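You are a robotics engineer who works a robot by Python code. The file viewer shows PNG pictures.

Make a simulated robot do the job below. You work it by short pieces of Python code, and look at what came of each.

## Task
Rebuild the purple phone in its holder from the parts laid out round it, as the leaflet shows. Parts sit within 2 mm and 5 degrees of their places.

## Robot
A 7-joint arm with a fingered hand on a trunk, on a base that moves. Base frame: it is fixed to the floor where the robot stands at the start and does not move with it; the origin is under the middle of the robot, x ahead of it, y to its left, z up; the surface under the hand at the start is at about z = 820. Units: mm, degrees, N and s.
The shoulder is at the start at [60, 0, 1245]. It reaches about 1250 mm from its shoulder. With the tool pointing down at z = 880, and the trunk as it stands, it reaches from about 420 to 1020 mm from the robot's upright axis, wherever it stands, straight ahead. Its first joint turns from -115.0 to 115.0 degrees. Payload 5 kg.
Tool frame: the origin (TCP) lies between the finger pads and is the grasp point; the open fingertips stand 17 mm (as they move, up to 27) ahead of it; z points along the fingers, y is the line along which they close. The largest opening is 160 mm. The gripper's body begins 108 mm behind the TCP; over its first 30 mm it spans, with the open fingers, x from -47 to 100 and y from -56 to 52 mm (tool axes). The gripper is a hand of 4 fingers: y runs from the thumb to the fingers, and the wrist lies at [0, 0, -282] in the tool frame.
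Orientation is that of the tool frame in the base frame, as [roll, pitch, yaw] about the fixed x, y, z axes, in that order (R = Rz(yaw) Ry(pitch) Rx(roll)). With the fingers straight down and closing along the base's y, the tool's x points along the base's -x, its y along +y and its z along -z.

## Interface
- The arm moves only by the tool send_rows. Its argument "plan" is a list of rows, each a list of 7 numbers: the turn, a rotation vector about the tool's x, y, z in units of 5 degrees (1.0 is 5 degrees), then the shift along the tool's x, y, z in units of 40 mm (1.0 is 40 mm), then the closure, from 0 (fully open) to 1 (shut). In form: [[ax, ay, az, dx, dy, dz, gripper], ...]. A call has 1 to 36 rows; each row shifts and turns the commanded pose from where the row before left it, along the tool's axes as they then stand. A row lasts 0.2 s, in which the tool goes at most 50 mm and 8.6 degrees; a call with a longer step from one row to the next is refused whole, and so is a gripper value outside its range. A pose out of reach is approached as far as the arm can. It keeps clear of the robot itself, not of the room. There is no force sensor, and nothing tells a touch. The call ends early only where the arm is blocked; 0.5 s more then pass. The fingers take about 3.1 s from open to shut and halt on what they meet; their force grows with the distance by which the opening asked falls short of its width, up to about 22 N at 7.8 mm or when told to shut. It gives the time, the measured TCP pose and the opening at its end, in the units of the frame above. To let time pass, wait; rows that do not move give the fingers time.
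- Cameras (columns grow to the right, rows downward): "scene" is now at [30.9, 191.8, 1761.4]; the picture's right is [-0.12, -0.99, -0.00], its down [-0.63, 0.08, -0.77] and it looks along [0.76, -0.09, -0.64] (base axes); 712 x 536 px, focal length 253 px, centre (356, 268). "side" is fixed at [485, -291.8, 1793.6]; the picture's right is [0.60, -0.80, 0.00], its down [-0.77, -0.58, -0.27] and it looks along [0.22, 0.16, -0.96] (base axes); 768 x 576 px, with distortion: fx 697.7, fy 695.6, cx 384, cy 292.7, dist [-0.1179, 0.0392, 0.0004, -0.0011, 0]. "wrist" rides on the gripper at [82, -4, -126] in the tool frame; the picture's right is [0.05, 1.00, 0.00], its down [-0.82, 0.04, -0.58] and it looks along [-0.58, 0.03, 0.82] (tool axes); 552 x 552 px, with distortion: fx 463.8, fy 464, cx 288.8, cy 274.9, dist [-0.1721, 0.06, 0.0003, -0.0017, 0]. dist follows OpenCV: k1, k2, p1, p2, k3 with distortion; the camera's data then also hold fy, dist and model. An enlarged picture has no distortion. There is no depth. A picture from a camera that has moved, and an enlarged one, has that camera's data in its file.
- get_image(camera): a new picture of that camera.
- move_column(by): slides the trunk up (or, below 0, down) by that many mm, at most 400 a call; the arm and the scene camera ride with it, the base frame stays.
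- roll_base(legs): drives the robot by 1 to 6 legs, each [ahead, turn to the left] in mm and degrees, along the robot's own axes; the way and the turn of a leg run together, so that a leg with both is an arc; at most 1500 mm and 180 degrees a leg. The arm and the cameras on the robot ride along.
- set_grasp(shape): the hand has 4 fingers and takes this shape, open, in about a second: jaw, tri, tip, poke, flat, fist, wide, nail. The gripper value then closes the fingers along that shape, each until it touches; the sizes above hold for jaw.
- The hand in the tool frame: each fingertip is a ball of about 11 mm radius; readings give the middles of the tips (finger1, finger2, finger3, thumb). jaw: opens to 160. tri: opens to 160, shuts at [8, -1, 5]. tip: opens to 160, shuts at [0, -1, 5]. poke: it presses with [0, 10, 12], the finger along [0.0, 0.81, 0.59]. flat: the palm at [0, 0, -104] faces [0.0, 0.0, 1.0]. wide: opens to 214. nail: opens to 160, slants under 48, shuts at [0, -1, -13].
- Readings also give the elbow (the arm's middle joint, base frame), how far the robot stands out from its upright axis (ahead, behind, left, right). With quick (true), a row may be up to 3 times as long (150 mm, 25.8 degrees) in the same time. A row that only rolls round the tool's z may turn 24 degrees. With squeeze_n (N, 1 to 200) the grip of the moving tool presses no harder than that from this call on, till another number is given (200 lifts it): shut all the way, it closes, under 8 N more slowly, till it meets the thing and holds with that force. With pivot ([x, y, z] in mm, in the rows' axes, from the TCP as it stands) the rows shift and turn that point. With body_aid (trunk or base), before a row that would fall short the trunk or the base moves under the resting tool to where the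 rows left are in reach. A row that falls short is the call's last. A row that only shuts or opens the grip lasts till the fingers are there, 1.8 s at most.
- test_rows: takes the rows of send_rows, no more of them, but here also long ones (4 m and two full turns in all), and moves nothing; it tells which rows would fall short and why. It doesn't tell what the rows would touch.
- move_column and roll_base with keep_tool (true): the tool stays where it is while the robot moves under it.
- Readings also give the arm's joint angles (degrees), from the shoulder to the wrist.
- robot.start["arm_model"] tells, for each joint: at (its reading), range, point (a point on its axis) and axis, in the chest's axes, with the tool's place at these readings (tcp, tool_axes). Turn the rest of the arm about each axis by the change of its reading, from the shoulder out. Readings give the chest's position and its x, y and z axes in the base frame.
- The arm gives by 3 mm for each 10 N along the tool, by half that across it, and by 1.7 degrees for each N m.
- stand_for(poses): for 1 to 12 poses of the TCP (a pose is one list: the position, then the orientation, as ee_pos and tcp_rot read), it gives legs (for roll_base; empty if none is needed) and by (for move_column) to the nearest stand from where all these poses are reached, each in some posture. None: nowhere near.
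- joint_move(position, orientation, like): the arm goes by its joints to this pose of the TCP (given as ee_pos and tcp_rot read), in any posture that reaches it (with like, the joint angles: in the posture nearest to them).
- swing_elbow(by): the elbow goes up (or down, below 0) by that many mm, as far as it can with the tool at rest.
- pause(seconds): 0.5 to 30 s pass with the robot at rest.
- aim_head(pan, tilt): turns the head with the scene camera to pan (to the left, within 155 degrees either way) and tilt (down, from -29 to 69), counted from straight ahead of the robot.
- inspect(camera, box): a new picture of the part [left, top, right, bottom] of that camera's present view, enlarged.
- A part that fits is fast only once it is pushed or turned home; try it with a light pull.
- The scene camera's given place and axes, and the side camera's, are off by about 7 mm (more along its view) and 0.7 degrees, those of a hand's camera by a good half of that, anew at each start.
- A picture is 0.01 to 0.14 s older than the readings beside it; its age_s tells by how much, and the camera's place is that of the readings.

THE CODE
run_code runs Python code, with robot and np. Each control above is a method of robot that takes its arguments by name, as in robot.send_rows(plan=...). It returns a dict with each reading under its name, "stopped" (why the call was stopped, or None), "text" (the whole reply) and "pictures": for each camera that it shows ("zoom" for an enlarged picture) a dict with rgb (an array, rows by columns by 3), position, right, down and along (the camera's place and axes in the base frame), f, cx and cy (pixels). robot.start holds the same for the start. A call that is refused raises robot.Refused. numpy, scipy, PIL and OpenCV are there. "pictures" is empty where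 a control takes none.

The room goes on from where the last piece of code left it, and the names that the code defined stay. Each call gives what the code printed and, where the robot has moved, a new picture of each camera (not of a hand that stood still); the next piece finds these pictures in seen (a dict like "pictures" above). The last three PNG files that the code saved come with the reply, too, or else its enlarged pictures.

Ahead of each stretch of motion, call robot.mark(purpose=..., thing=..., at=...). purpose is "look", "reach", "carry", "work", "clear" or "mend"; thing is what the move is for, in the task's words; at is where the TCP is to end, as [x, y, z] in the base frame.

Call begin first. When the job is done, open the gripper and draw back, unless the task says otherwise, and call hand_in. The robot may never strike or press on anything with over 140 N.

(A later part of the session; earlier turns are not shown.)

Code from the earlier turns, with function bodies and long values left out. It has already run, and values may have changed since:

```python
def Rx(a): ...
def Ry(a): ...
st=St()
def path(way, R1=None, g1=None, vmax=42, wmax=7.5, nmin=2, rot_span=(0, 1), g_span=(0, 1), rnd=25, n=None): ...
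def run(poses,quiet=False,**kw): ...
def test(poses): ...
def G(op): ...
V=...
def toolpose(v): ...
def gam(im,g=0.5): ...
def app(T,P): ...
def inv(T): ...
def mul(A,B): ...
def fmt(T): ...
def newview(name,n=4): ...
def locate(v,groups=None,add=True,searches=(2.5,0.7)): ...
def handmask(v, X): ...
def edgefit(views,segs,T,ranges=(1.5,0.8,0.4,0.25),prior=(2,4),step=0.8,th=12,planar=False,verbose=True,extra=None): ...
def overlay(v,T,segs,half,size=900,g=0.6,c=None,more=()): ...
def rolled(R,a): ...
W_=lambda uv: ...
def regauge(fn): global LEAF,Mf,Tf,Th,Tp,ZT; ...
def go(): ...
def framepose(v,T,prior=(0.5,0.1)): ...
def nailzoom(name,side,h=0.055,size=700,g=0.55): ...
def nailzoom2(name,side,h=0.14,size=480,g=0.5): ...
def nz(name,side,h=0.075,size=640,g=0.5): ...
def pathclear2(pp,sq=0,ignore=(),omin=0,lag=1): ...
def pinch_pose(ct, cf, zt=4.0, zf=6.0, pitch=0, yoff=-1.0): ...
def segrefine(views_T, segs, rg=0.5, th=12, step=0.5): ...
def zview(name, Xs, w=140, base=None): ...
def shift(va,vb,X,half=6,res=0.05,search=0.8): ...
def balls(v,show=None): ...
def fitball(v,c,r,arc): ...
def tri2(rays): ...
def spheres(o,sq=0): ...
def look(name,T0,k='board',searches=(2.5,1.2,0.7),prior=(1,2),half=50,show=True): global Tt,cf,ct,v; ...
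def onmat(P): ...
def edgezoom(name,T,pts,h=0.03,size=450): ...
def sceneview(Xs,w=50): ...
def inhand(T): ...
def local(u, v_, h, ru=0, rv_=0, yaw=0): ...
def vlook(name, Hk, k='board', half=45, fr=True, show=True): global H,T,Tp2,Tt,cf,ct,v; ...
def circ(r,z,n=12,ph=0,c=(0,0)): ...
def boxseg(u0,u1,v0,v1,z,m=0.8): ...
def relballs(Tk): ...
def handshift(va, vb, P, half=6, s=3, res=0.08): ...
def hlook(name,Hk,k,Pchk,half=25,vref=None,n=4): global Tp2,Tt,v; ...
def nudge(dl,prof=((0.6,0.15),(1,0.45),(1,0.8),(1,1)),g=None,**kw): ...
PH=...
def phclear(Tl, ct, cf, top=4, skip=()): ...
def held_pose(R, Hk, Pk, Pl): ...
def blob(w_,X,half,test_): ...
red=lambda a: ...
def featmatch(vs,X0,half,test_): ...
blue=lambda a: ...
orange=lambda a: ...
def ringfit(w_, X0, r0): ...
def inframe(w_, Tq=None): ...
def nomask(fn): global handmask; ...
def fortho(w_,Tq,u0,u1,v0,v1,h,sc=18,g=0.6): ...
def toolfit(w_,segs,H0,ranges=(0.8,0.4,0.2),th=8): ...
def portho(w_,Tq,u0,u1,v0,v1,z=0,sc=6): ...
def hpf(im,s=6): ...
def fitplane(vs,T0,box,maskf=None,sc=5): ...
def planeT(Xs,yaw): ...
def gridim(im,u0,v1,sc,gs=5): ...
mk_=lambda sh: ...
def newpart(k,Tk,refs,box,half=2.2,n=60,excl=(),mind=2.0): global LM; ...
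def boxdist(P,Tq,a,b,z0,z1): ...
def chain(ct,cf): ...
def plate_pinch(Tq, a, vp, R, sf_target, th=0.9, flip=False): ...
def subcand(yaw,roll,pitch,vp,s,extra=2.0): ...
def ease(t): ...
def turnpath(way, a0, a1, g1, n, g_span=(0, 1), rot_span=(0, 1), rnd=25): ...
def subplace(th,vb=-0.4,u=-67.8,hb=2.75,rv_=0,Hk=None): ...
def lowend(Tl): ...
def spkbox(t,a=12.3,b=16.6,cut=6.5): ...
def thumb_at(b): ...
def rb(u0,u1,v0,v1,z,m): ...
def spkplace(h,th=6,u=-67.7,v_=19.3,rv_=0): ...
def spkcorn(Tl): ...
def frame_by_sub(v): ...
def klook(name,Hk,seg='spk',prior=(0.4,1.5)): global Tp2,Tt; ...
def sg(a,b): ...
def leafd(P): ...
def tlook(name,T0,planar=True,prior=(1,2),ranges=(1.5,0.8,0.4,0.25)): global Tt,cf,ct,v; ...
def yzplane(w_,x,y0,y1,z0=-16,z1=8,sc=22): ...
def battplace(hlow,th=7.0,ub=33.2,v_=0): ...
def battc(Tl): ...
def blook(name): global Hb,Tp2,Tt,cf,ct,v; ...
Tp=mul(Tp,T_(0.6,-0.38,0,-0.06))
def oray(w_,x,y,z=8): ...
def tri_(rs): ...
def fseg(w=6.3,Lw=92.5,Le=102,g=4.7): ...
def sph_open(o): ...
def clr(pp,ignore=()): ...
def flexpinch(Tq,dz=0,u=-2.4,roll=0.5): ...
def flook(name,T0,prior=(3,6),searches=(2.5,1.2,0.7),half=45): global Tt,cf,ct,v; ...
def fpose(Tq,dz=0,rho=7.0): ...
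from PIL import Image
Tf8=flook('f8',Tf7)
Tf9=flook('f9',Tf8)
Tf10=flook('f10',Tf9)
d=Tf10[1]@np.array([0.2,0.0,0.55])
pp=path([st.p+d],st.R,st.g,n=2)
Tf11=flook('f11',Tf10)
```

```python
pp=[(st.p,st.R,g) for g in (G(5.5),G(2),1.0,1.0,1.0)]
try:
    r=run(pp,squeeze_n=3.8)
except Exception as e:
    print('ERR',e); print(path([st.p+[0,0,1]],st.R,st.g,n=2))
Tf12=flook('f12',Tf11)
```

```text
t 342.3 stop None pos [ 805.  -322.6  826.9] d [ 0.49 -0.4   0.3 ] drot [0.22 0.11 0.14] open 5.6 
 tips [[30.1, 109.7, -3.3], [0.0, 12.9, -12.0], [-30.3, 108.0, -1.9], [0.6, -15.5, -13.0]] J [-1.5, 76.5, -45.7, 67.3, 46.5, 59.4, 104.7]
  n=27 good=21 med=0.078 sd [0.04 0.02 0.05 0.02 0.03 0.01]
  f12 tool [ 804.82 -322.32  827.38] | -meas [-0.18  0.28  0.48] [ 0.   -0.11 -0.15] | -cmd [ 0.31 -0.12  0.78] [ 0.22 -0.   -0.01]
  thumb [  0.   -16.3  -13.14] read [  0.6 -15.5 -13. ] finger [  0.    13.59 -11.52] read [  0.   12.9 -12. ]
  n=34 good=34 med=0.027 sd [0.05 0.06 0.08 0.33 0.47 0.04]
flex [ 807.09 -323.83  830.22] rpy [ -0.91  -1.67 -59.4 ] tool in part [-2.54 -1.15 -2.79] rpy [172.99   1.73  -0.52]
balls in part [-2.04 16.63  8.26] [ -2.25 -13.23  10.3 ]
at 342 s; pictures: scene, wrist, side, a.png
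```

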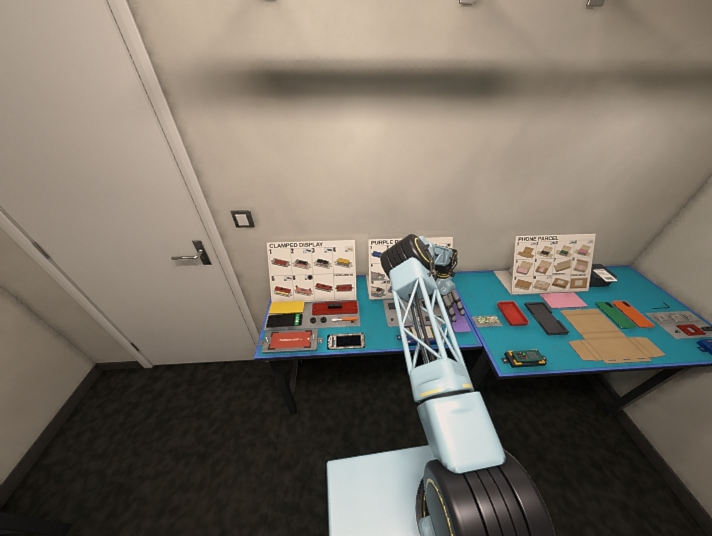

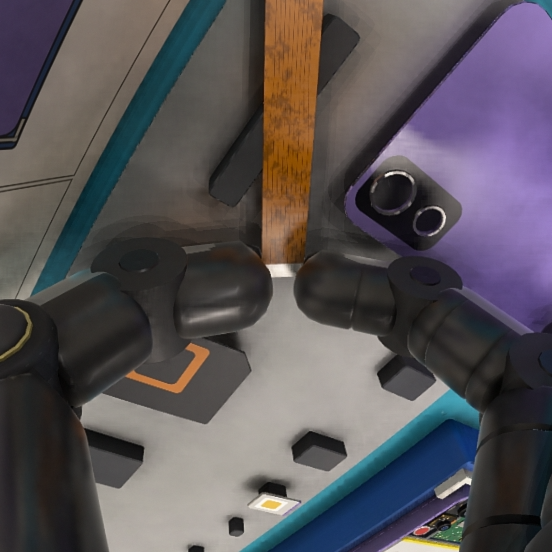

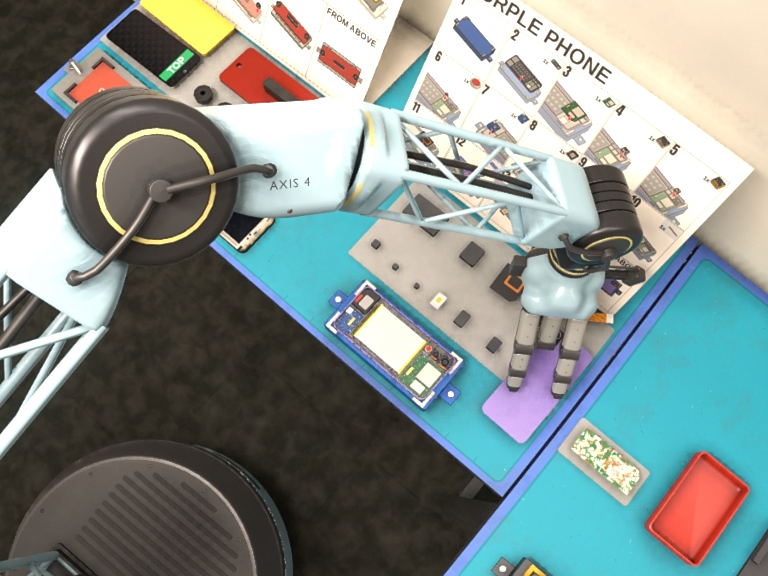

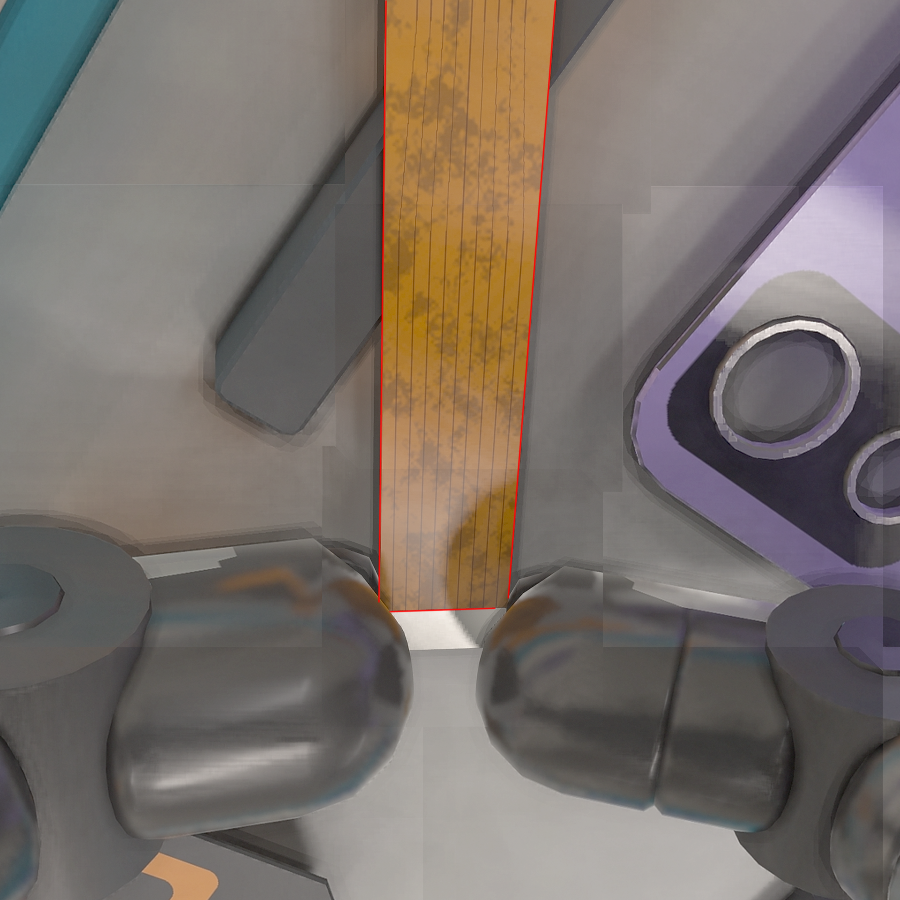

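```python
z=robot.inspect(camera='wrist',box=[238,215,330,307])
im=z['pictures']['zoom']['rgb']
im2=(255*(im/255.)**0.5).astype(np.uint8)
Image.fromarray(im2).resize((1100,1100),Image.LANCZOS).save('z.png')
```

```text
at 342 s; pictures: z.png
```

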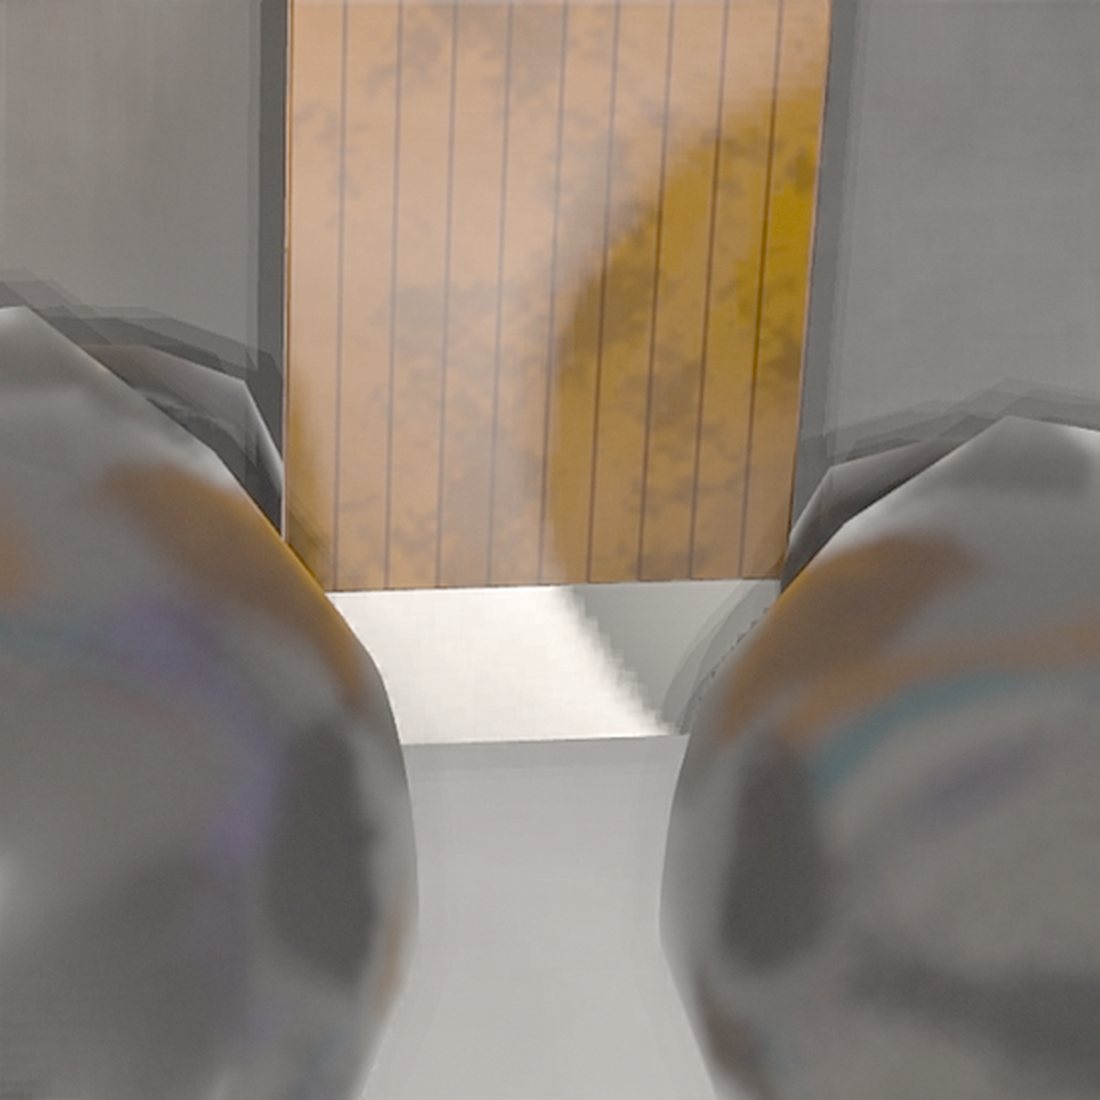

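```python
for vv in (-6.5,6.4):
    P=app(Tf12,np.array([104.8,vv,0])); print(P.round(1), np.round(leafd(P)-1.1,1))
Hf=mul(inv(toolpose(V['f12'])),Tf12)
robot.mark(purpose='carry',thing='flex cable',at=[float(x) for x in app(Tp,np.array([-63.7,-15.8,8.0]))])
away=Tf12[1]@np.array([-1,-0.3,0]); away[2]=0
p0=st.p.copy()
pp=[(p0+away*a+[0,0,h],st.R,1.0) for a,h in ((0.3,1.2),(1.2,3.5),(2.6,7),(4,11),(5,15))]
r=run(pp)
v=newview('f13'); locate(v)
Tf13=flook('f13',mul(toolpose(v),Hf))
```

```text
[ 854.8 -417.3  833.4] 4.9
[ 865.9 -410.7  833.2] -4.3
t 343.7 stop None pos [ 799.6 -318.7  842.1] d [-1.08 -0.04  0.5 ] drot [ 0.19 -0.03  0.14] open 5.6 
 tips [[29.6, 113.5, -6.6], [0.0, 12.9, -12.0], [-30.3, 108.0, -1.9], [0.6, -15.5, -13.0]] J [-2.3, 74.8, -45.9, 69.4, 46.1, 59.3, 104.2]
  n=25 good=21 med=0.074 sd [0.04 0.02 0.08 0.02 0.04 0.01]
  f13 tool [ 800.17 -317.78  842.83] | -meas [0.57 0.92 0.73] [ 0.06 -0.   -0.12] | -cmd [-0.51  0.88  1.23] [ 0.25 -0.03  0.01]
  n=25 good=21 med=0.075 sd [0.04 0.02 0.08 0.02 0.04 0.01]
  f13 tool [ 800.17 -317.78  842.84] | -meas [0.57 0.92 0.74] [ 0.06 -0.01 -0.12] | -cmd [-0.51  0.87  1.25] [ 0.25 -0.04  0.01]
  thumb [  0.   -16.32 -13.2 ] read [  0.6 -15.5 -13. ] finger [  0.    13.55 -11.6 ] read [  0.   12.9 -12. ]
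  n=34 good=34 med=0.033 sd [0.05 0.05 0.08 0.36 0.5  0.04]
flex [ 802.53 -319.27  845.64] rpy [ -1.61  -0.87 -59.24] tool in part [-2.52 -1.19 -2.79] rpy [173.74   0.93  -0.66]
balls in part [-2.13 16.48  8.54] [ -2.45 -13.39  10.21]
at 344 s; pictures: scene, wrist, side, a.png
```

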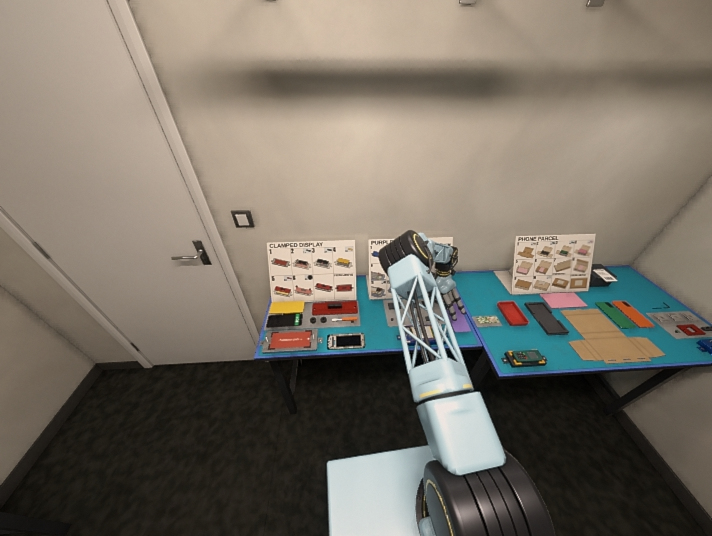

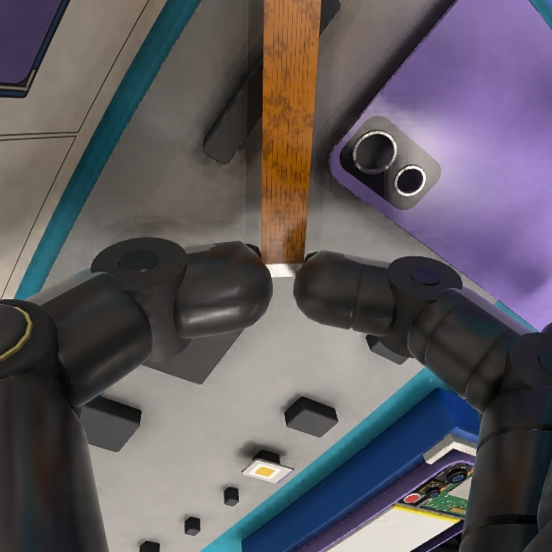

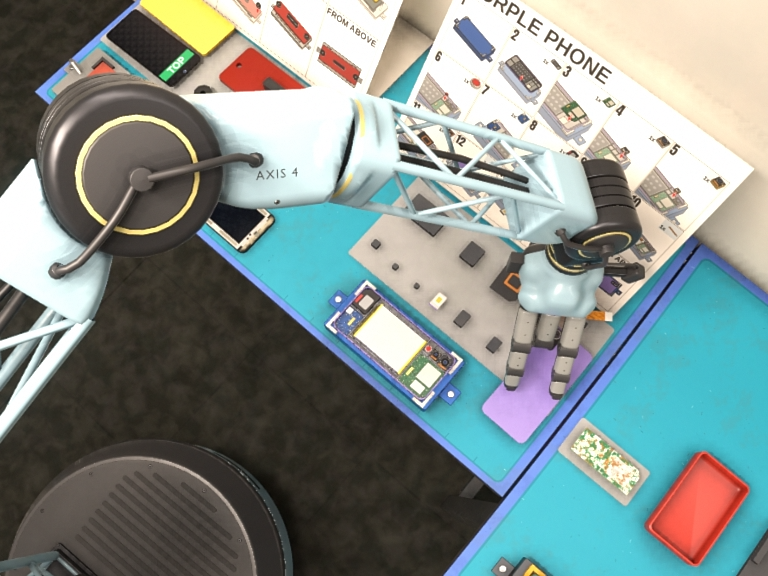

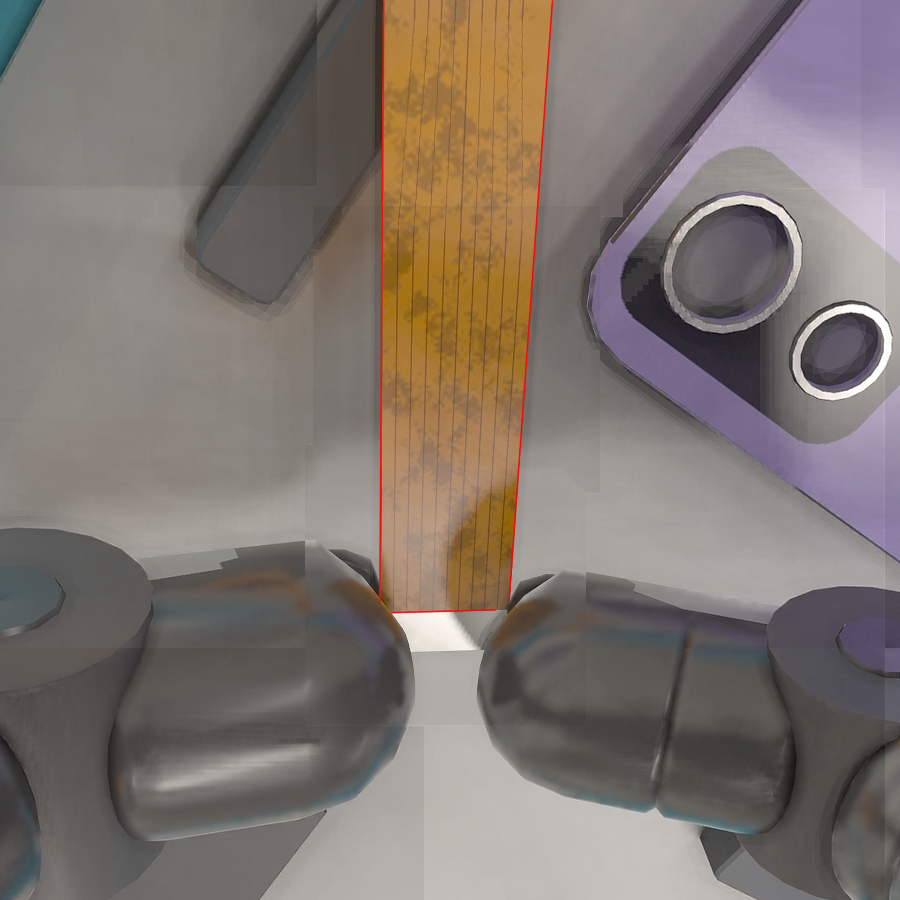

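```python
print(PH)
Hf=mul(inv(toolpose(V['f13'])),Tf13); print(fmt(Hf))
print(chain(-16.3,13.55))
```

```text
{'rim+v': (-82, 82, 36.47, 37.85, 9.4), 'rim-v': (-82, 82, -37.85, -36.47, 9.4), 'rim+u': (80.45, 81.8, -38, 38, 9.4), 'rim-u': (-81.8, -80.45, -38, 38, 9.4), 'floor': (-81, 81, -37, 37, 2.6), 'xrib': (33.9, 36, -36.5, 36.5, 6.9), 'lrib': (36, 80.5, 13.5, 15.3, 6.2), 'board': (36.5, 80, -36, 13, 6.0), 'can': (52.5, 76.5, -16.5, 9.6, 7.0), 'can2': (54.5, 72.5, -31.5, -19.5, 7.0), 'conn': (39.4, 43.2, -22.7, -9.8, 7.0), 'cam1': (62.8, 78.4, 15.8, 31.4, 7.5), 'lens1': ('c', 70.6, 23.6, 5.4, 10.6), 'ribs': (36, 62, 15, 37, 4.85), 'xrib2': (-55.5, -53.5, -36.5, 36.5, 6.9), 'holder': (-91, 91, -43.2, 43.2, 0), 'brk': (72, 87, 28, 43, 4.7), 'cam2': (48.3, 60.1, 17.9, 29.7, 7.8), 'lens2': ('c', 54.2, 23.8, 3.9, 10.9), 'motor': ('c', 41.2, 23.9, 4.9, 6.1)}
[ 2.46 -0.9  -2.95] rpy [-173.75    1.     -0.56]
[('t', array([-16.3, -16.3, -16.3]), np.float64(13.0)), ('f', array([13.55, 13.55, 13.55]), np.float64(11.0)), ('t', array([-16.3       , -19.31714286, -17.18      ]), np.float64(13.2)), ('f', array([13.55      , 16.78657143, 12.41857143]), np.float64(11.071428571428571)), ('t', array([-16.3       , -22.33428571, -18.06      ]), np.float64(13.4)), ('f', array([13.55      , 20.02314286, 11.28714286]), np.float64(11.142857142857142)), ('t', array([-16.3       , -25.35142857, -18.94      ]), np.float64(13.6)), ('f', array([13.55      , 23.25971429, 10.15571429]), np.float64(11.214285714285714)), ('t', array([-16.3       , -28.36857143, -19.82      ]), np.float64(13.8)), ('f', array([13.55      , 26.49628571,  9.02428571]), np.float64(11.285714285714286)), ('t', array([-16.3       , -31.38571429, -20.7       ]), np.float64(14.0)), ('f', array([13.55      , 29.73285714,  7.89285714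]), np.float64(11.357142857142858)), ('t', array([-16.3       , -34.40285714, -21.58      ]), np.float64(14.2)), ('f', array([13.55      , 32.96942857,  6.76142857]), np.float64(11.428571428571429)), ('t', array([-16.3 , -37.42, -22.46]), np.float64(14.4)), ('f', array([13.55 , 36.206,  5.63 ]), np.float64(11.5)), ('t2', array([-16.3, -40.7, -25.8]), 14.4), ('f2', array([13.55, 39.25,  3.  ]), 12), ('t2', array([-16.3 , -44.44, -29.54]), 14.4), ('f2', array([13.55, 42.65,  0.11]), 12), ('t2', array([-16.3 , -48.18, -33.28]), 14.4), ('f2', array([13.55, 46.05, -2.78]), 12), ('t2', array([-16.3 , -51.92, -37.02]), 14.4), ('f2', array([13.55, 49.45, -5.67]), 12), ('t2', array([-16.3 , -55.66, -40.76]), 14.4), ('f2', array([13.55, 52.85, -8.56]), 12), ('t2', array([-16.3, -59.4, -44.5]), 14.4), ('f2', array([ 13.55,  56.25, -11.45]), 12)]
at 344 s; pictures: none, as the robot has not moved
```

```python
print([k for k in V.keys()][-60:])
ims=[]
for nm in ('ph1','t14'):
    try:
        im=portho(V[nm],Tp,-85,85,-42,42,z=6,sc=8)
        ims.append(np.array(gridim(gam(im,0.7),-85,42,8,5)))
    except Exception as e: print(nm,e)
Image.fromarray(np.vstack(ims)).save('a.png')
```

```text
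['m3', 'm4', 'm5', 'm6', 'm7', 'm8', 'sub_r0', 'sub_r1', 'sub_r2', 's1', 's2', 's3', 's4', 's5', 's6', 's7', 's8', 'k1', 'k2', 'k3', 'k4', 'k5', 'k6', 'k7', 'k8', 'k9', 'k10', 'k11', 'k12', 'k13', 't1', 'ph1', 't2', 't3', 't4', 't5', 't6', 't7', 't8', 't9', 't10', 't11', 't12', 't13', 't14', 'fx0', 'f1', 'flex_r0', 'f2', 'f3', 'f4', 'f5', 'f6', 'f7', 'f8', 'f9', 'f10', 'f11', 'f12', 'f13']
at 344 s; pictures: a.png
```

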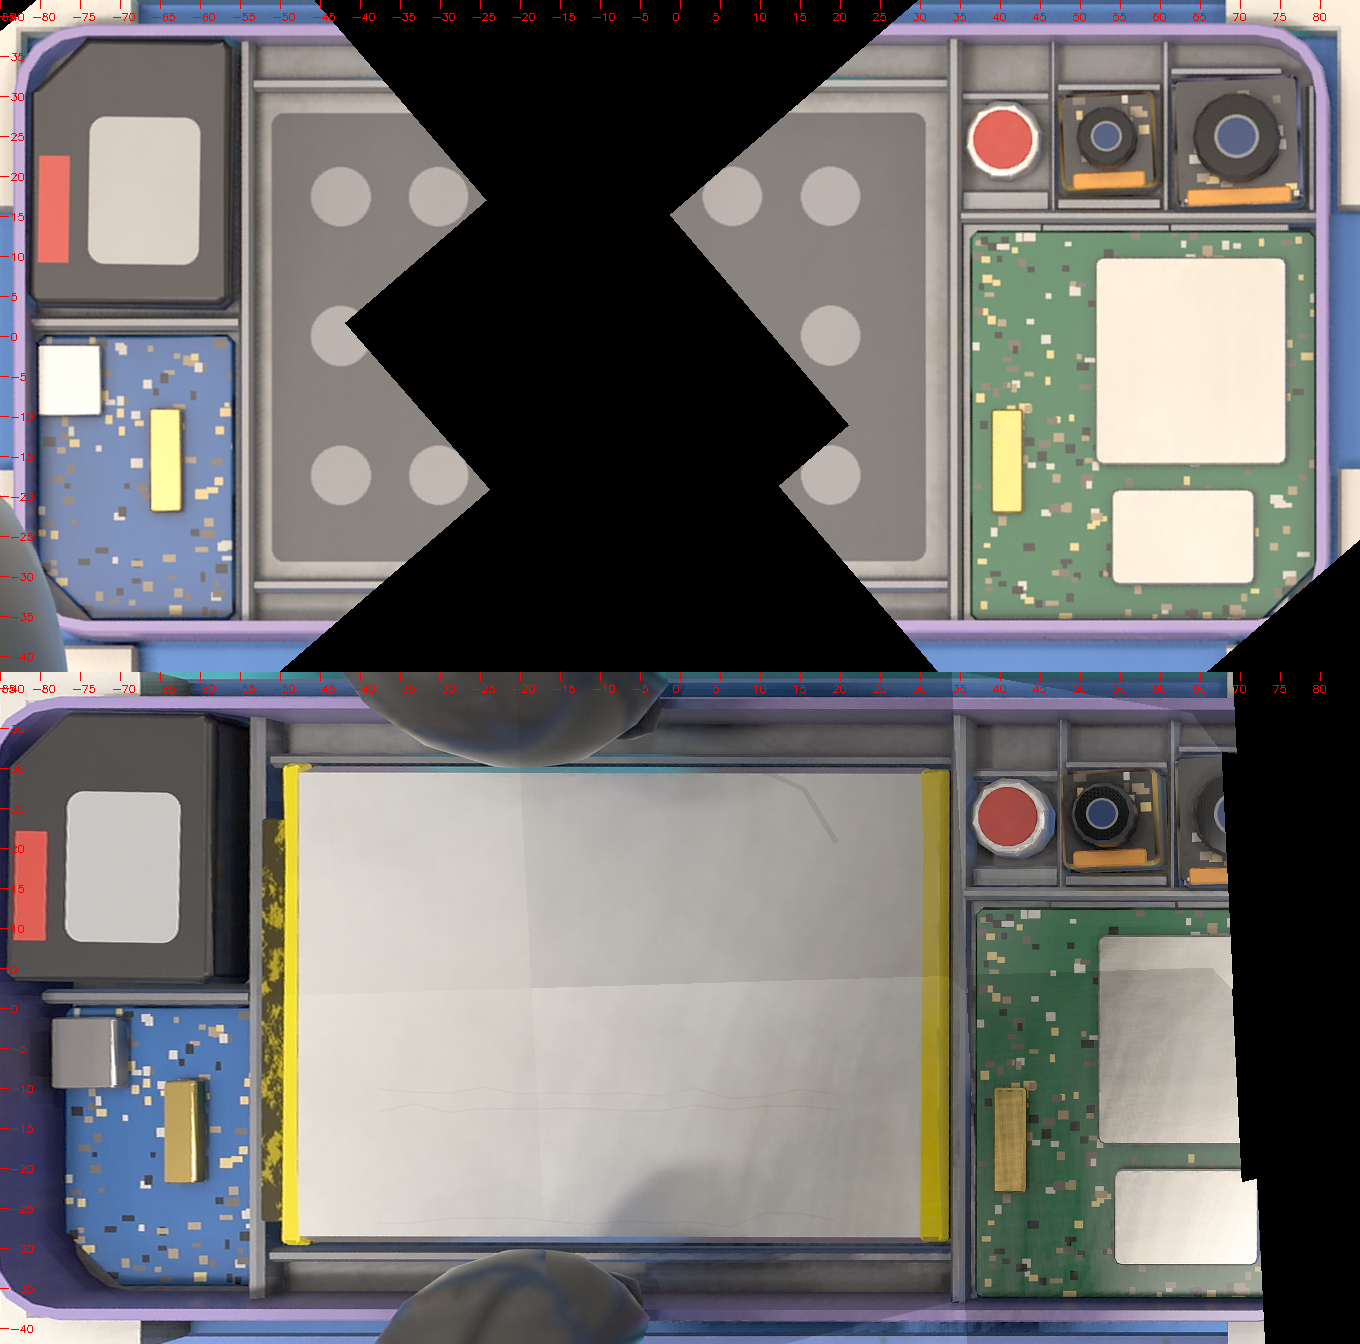

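```python
PH['spk']=(-79.5,-55.5,4,36,8.1); PH['batt']=(-49.5,33.5,-29.5,29.5,7.0); PH['usb']=(-79,-71.5,-10,-1,6.5); PH['srib']=(-80,-55,1,2.6,6.0)
ct=np.array([0,-16.3,-13.2]); cf=np.array([0,13.55,-11.6])
for rl in (0,2,4,6):
    for h in (9.5,10.5,11.5):
        Tfl=(np.array([-61.2,-15.8,h]),Ry(1.2)@Rx(rl))
        Tl=mul(Tfl,inv(Hf))
        print(rl,h,fmt(Tl),phclear(Tl,ct,cf,top=3))
```

```text
0 9.5 [-63.78 -16.99   6.76] rpy [173.72   2.13  -0.66] [(-2.7, 't', 'spk'), (-0.91, 't', 'srib'), (0.56, 't', 'xrib2')]
0 10.5 [-63.78 -16.99   7.76] rpy [173.72   2.13  -0.66] [(-1.71, 't', 'spk'), (0.09, 't', 'srib'), (1.39, 't', 'xrib2')]
0 11.5 [-63.78 -16.99   8.76] rpy [173.72   2.13  -0.66] [(-0.71, 't', 'spk'), (1.09, 't', 'srib'), (2.25, 't', 'xrib2')]
2 9.5 [-63.78 -16.89   6.72] rpy [175.72   2.16  -0.63] [(-2.02, 't', 'spk'), (-0.32, 't', 'srib'), (0.79, 'f', 'rim-v')]
2 10.5 [-63.78 -16.89   7.72] rpy [175.72   2.16  -0.63] [(-1.03, 't', 'spk'), (0.67, 't', 'srib'), (1.71, 'f', 'rim-v')]
2 11.5 [-63.78 -16.89   8.72] rpy [175.72   2.16  -0.63] [(-0.04, 't', 'spk'), (1.67, 't', 'srib'), (2.63, 'f', 'rim-v')]
4 9.5 [-63.78 -16.79   6.68] rpy [177.72   2.18  -0.59] [(-1.35, 't', 'spk'), (0.14, 'f', 'rim-v'), (0.25, 't', 'srib')]
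4 10.5 [-63.78 -16.79   7.68] rpy [177.72   2.18  -0.59] [(-0.36, 't', 'spk'), (1.05, 'f', 'rim-v'), (1.25, 't', 'srib')]
4 11.5 [-63.78 -16.79   8.68] rpy [177.72   2.18  -0.59] [(0.62, 't', 'spk'), (1.99, 'f', 'rim-v'), (2.25, 't', 'srib')]
6 9.5 [-63.78 -16.69   6.65] rpy [179.72   2.2   -0.56] [(-0.68, 't', 'spk'), (-0.52, 'f', 'rim-v'), (0.83, 't', 'srib')]
6 10.5 [-63.78 -16.69   7.65] rpy [179.72   2.2   -0.56] [(0.3, 't', 'spk'), (0.4, 'f', 'rim-v'), (1.82, 't', 'srib')]
6 11.5 [-63.78 -16.69   8.65] rpy [179.72   2.2   -0.56] [(1.29, 't', 'spk'), (1.34, 'f', 'rim-v'), (2.82, 't', 'srib')]
at 344 s; pictures: none, as the robot has not moved
```

```python
Tfl=(np.array([-61.2,-15.8,18.5]),Ry(1.2)@Rx(5))
Tw=mul(Tp,mul(Tfl,inv(Hf)))
print(fmt(Tw))
pc=Tw[0]+np.array([0.4,-0.5,-1.1]); Rc=Tw[1]
p0=st.p.copy()
way=[p0+[-12,10,28], np.array([p0[0]*0.55+pc[0]*0.45,p0[1]*0.55+pc[1]*0.45,886]), pc+[10,-12,20], pc]
pp=path(way,Rc,1.0,n=15,rot_span=(0.08,0.85),rnd=20)
for q in pp: print(q[0].round(1), end=' ')
print(test(pp))
# white-end track
for q in pp[::2]:
    Tq=mul((q[0],q[1]),Hf); P=app(Tq,np.array([104.8,6.4,0])); print(P.round(0),np.round(leafd(P),0), 'spare',[round(app((q[0],q[1]),np.array([sx,108,-2]))[2]-11) for sx in (-30,30)])
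```

```text
[ 630.86 -121.56  861.85] rpy [178.72   2.19 -94.49]
[ 799.3 -317.5  844.7] [ 795.5 -314.4  853.6] [ 788.5 -307.7  865.7] [ 776.2 -293.5  872.8] [ 761.4 -275.3  876.6] [ 745.  -255.3  880.8] [ 727.5 -234.   884.6] [ 709.2 -212.5  885. ] [ 691.  -191.6  883.9] [ 673.8 -171.7  882.8] [ 658.3 -153.8  881.8] [ 645.2 -138.6  879.6] [ 636.7 -128.6  871.6] [ 632.7 -123.8  863.6] [ 631.3 -122.1  860.7] every row is in reach
fingertips at the last pose, as now bent (base frame): [[515.0, -143.0, 870.0], [618.0, -122.0, 874.0], [526.0, -84.0, 868.0], [647.0, -124.0, 875.0]]
{'stopped': None, 'text': 'every row is in reach\nfingertips at the last pose, as now bent (base frame): [[515.0, -143.0, 870.0], [618.0, -122.0, 874.0], [526.0, -84.0, 868.0], [647.0, -124.0, 875.0]]', 'every row is in reach': '', 'fingertips at the last pose, as now bent (base frame)': [[515.0, -143.0, 870.0], [618.0, -122.0, 874.0], [526.0, -84.0, 868.0], [647.0, -124.0, 875.0]], 'pictures': {}}
[ 861. -406.  849.] 10.0 spare [851, 851]
[ 846. -398.  870.] 33.0 spare [871, 871]
[ 809. -372.  881.] 73.0 spare [879, 879]
[ 759. -337.  888.] 121.0 spare [884, 884]
[ 707. -298.  887.] 168.0 spare [881, 880]
[ 662. -261.  883.] 207.0 spare [877, 875]
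[ 637. -236.  873.] 225.0 spare [866, 864]
[ 631. -230.  862.] 225.0 spare [855, 853]
at 344 s; pictures: scene, wrist, side
```

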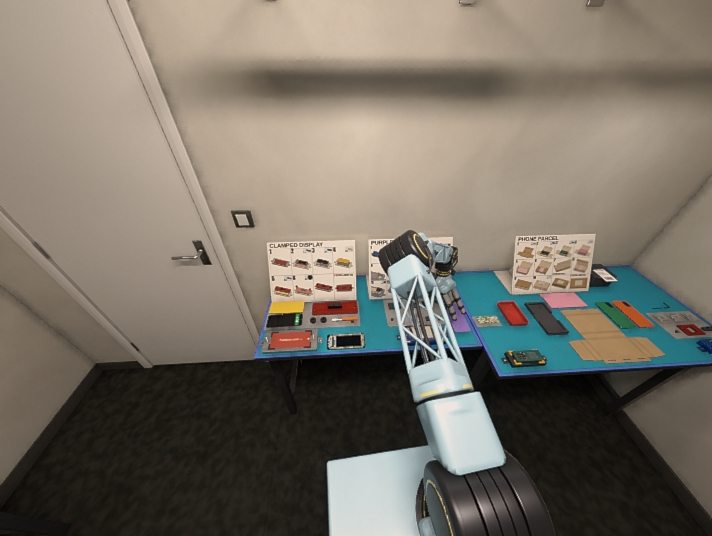

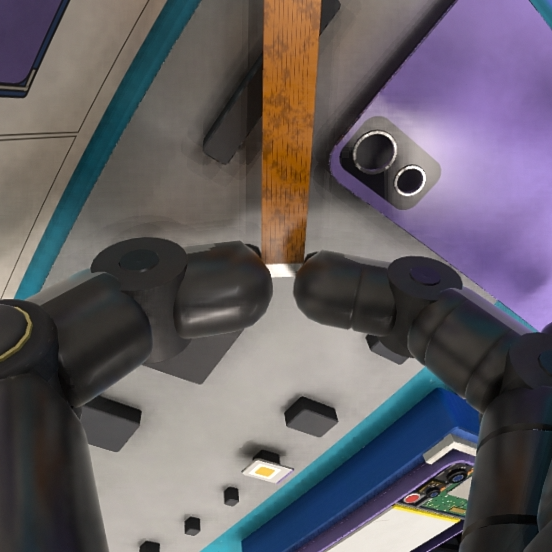

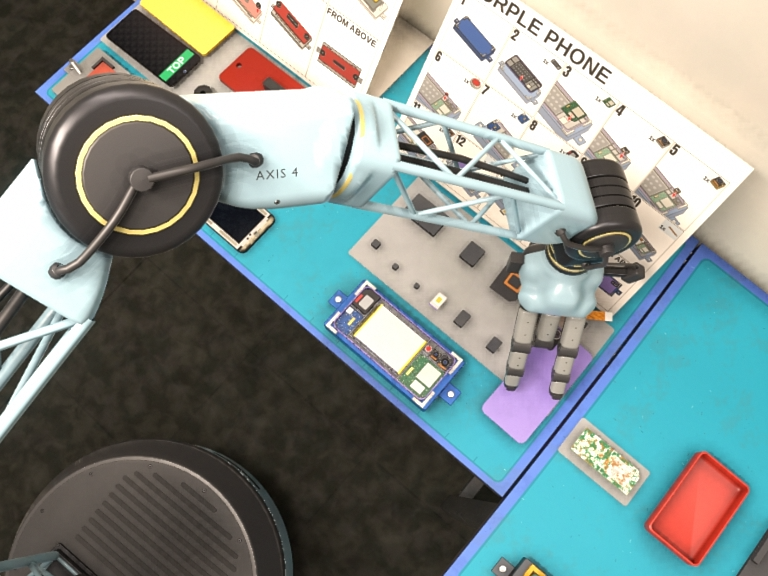

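```python
r=run(pp)
v=newview('f14'); locate(v)
Tf14=flook('f14',mul(toolpose(v),Hf))
print('in phone',fmt(mul(inv(Tp),Tf14)))
```

```text
t 347.0 stop None pos [ 629.9 -121.2  860.9] d [-1.36  0.86  0.15] drot [-0.09 -0.07 -0.12] open 5.6 
 tips [[29.6, 113.5, -6.6], [0.0, 12.9, -12.0], [-30.3, 108.0, -1.9], [0.6, -15.5, -13.0]] J [-21.6, 57.5, -43.9, 113.4, 66.7, 42.0, 118.0]
  n=26 good=17 med=0.119 sd [0.04 0.03 0.07 0.02 0.02 0.01]
  f14 tool [ 630.87 -121.65  861.72] | -meas [ 0.97 -0.45  0.82] [-0.   -0.   -0.02] | -cmd [-0.39  0.41  0.98] [-0.1  -0.07 -0.13]
  n=26 good=16 med=0.117 sd [0.04 0.03 0.07 0.02 0.02 0.01]
  f14 tool [ 630.88 -121.64  861.79] | -meas [ 0.98 -0.44  0.89] [-0.02 -0.   -0.01] | -cmd [-0.38  0.42  1.04] [-0.12 -0.07 -0.13]
  thumb [  0.   -16.27 -13.17] read [  0.6 -15.5 -13. ] finger [  0.    13.49 -11.63] read [  0.   12.9 -12. ]
  n=40 good=39 med=0.034 sd [0.02 0.06 0.08 0.2  0.57 0.03]
flex [ 631.71 -124.32  864.53] rpy [  3.81   2.01 -94.17] tool in part [-2.52 -1.21 -2.76] rpy [175.01   0.04  -0.45]
balls in part [-2.37 16.14  8.94] [ -2.61 -13.64  10.  ]
in phone [-61.08 -15.7   18.35] rpy [ 3.81  2.01 -0.26]
at 347 s; pictures: scene, wrist, side, a.png
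```

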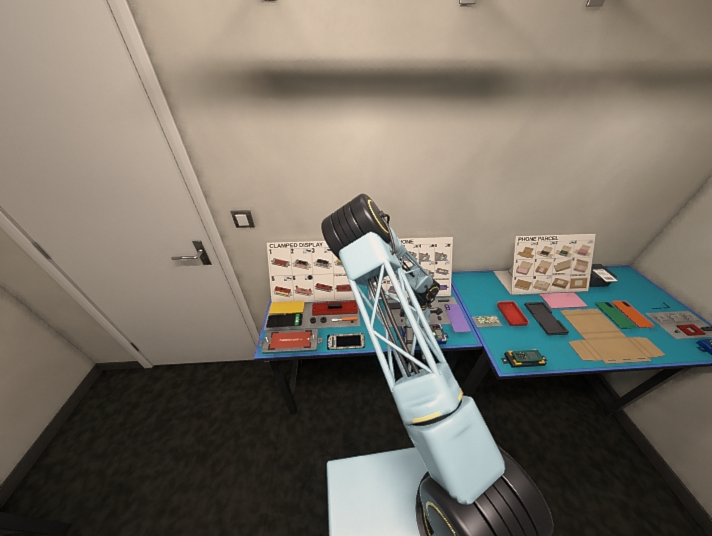

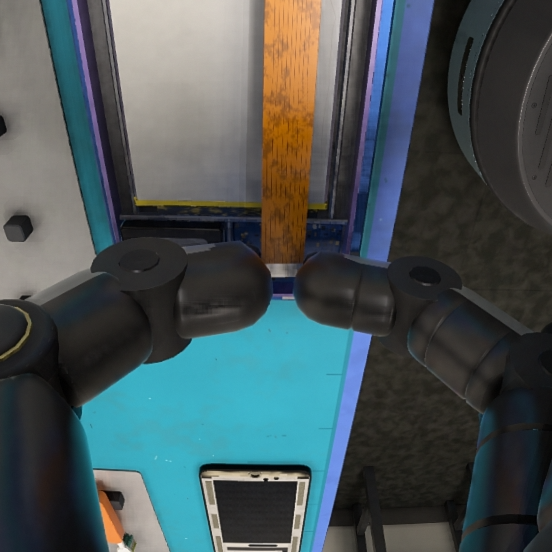

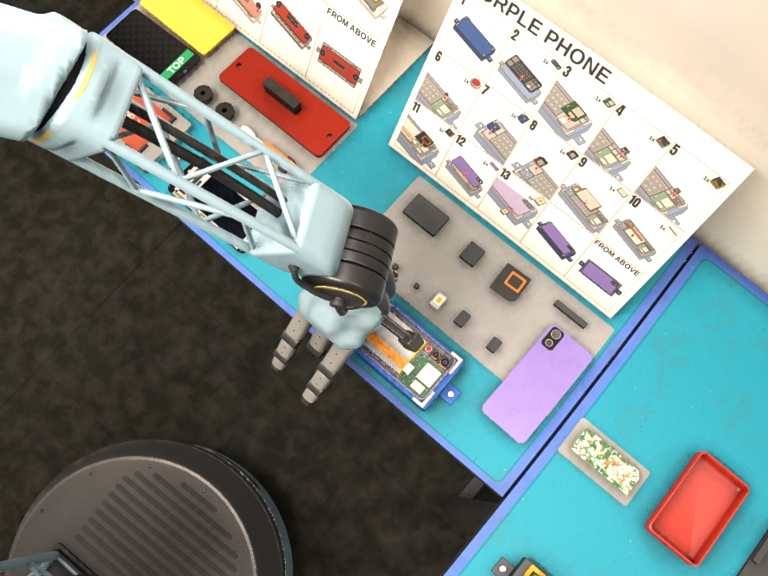

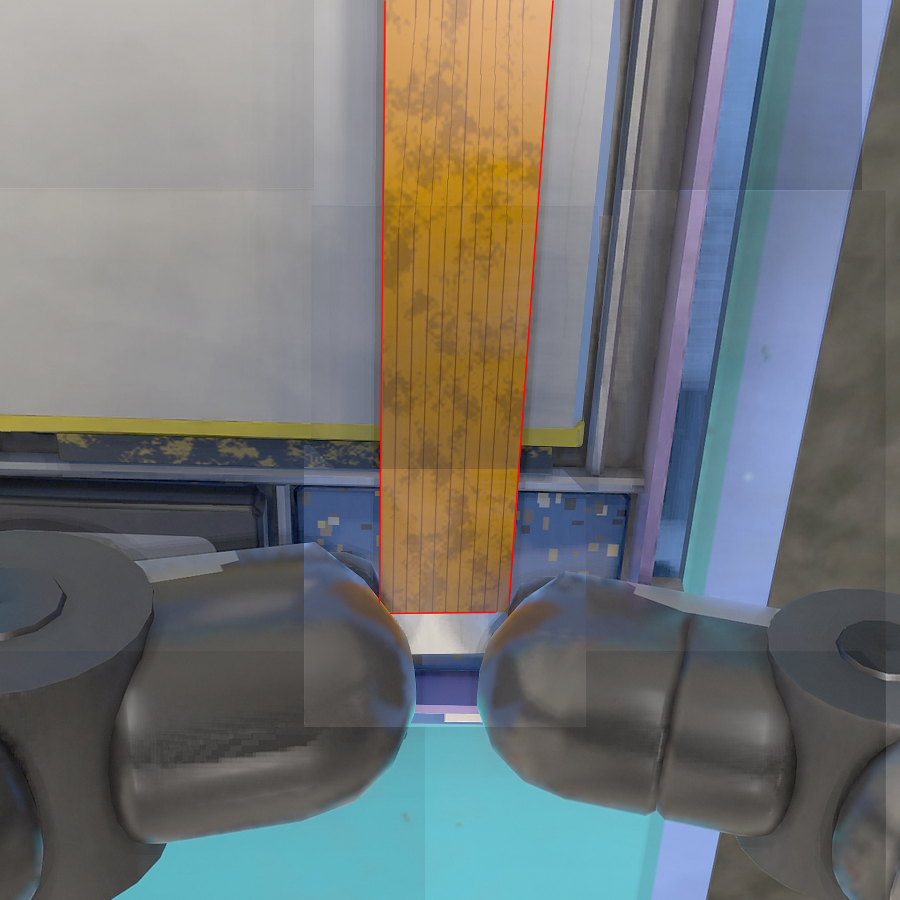

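```python
try:
    o=frame_by_sub(V['f14']); print(fmt(o) if o is not None else None)
except Exception as e: print('ERR',e)
print(fmt(Tp))
im=portho(V['f14'],Tp,-85,25,-42,42,z=7,sc=10)
gridim(gam(im,0.7),-85,42,10,5).save('a.png')
z=robot.inspect(camera='side',box=[370,320,462,412]); Image.fromarray(z['pictures']['zoom']['rgb']).resize((1000,750)).save('z.png')
z=robot.inspect(camera='side',box=[600,205,680,265]); Image.fromarray(z['pictures']['zoom']['rgb']).resize((1200,900)).save('y.png')
```

```text
n=8 good=6 med=0.096 sd [0.03 0.17 0.26 0.15 0.14 0.11]
[ 643.07 -186.24  846.41] rpy [ -0.04   0.05 -93.96]
[ 643.21 -186.33  846.18] rpy [  0.     0.   -93.91]
Traceback (most recent call last):
  File "code285", line 6, in <module>
    gridim(gam(im,0.7),-85,42,10,5).save('a.png')
    ^^^^^^^^^^^^^^^^^^^^^^^^^^^^^^^^^^^^
AttributeError: 'numpy.ndarray' object has no attribute 'save'. Did you mean: 'ravel'?
at 347 s; pictures: none, as the robot has not moved
```

```python
Image.fromarray(gridim(gam(im,0.7),-85,42,10,5)).save('a.png')
z=robot.inspect(camera='side',box=[360,325,460,400]); Image.fromarray(z['pictures']['zoom']['rgb']).resize((1200,900)).save('z.png')
z=robot.inspect(camera='side',box=[600,205,680,265]); Image.fromarray(z['pictures']['zoom']['rgb']).resize((1200,900)).save('y.png')
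```

```text
at 347 s; pictures: a.png, z.png, y.png
```

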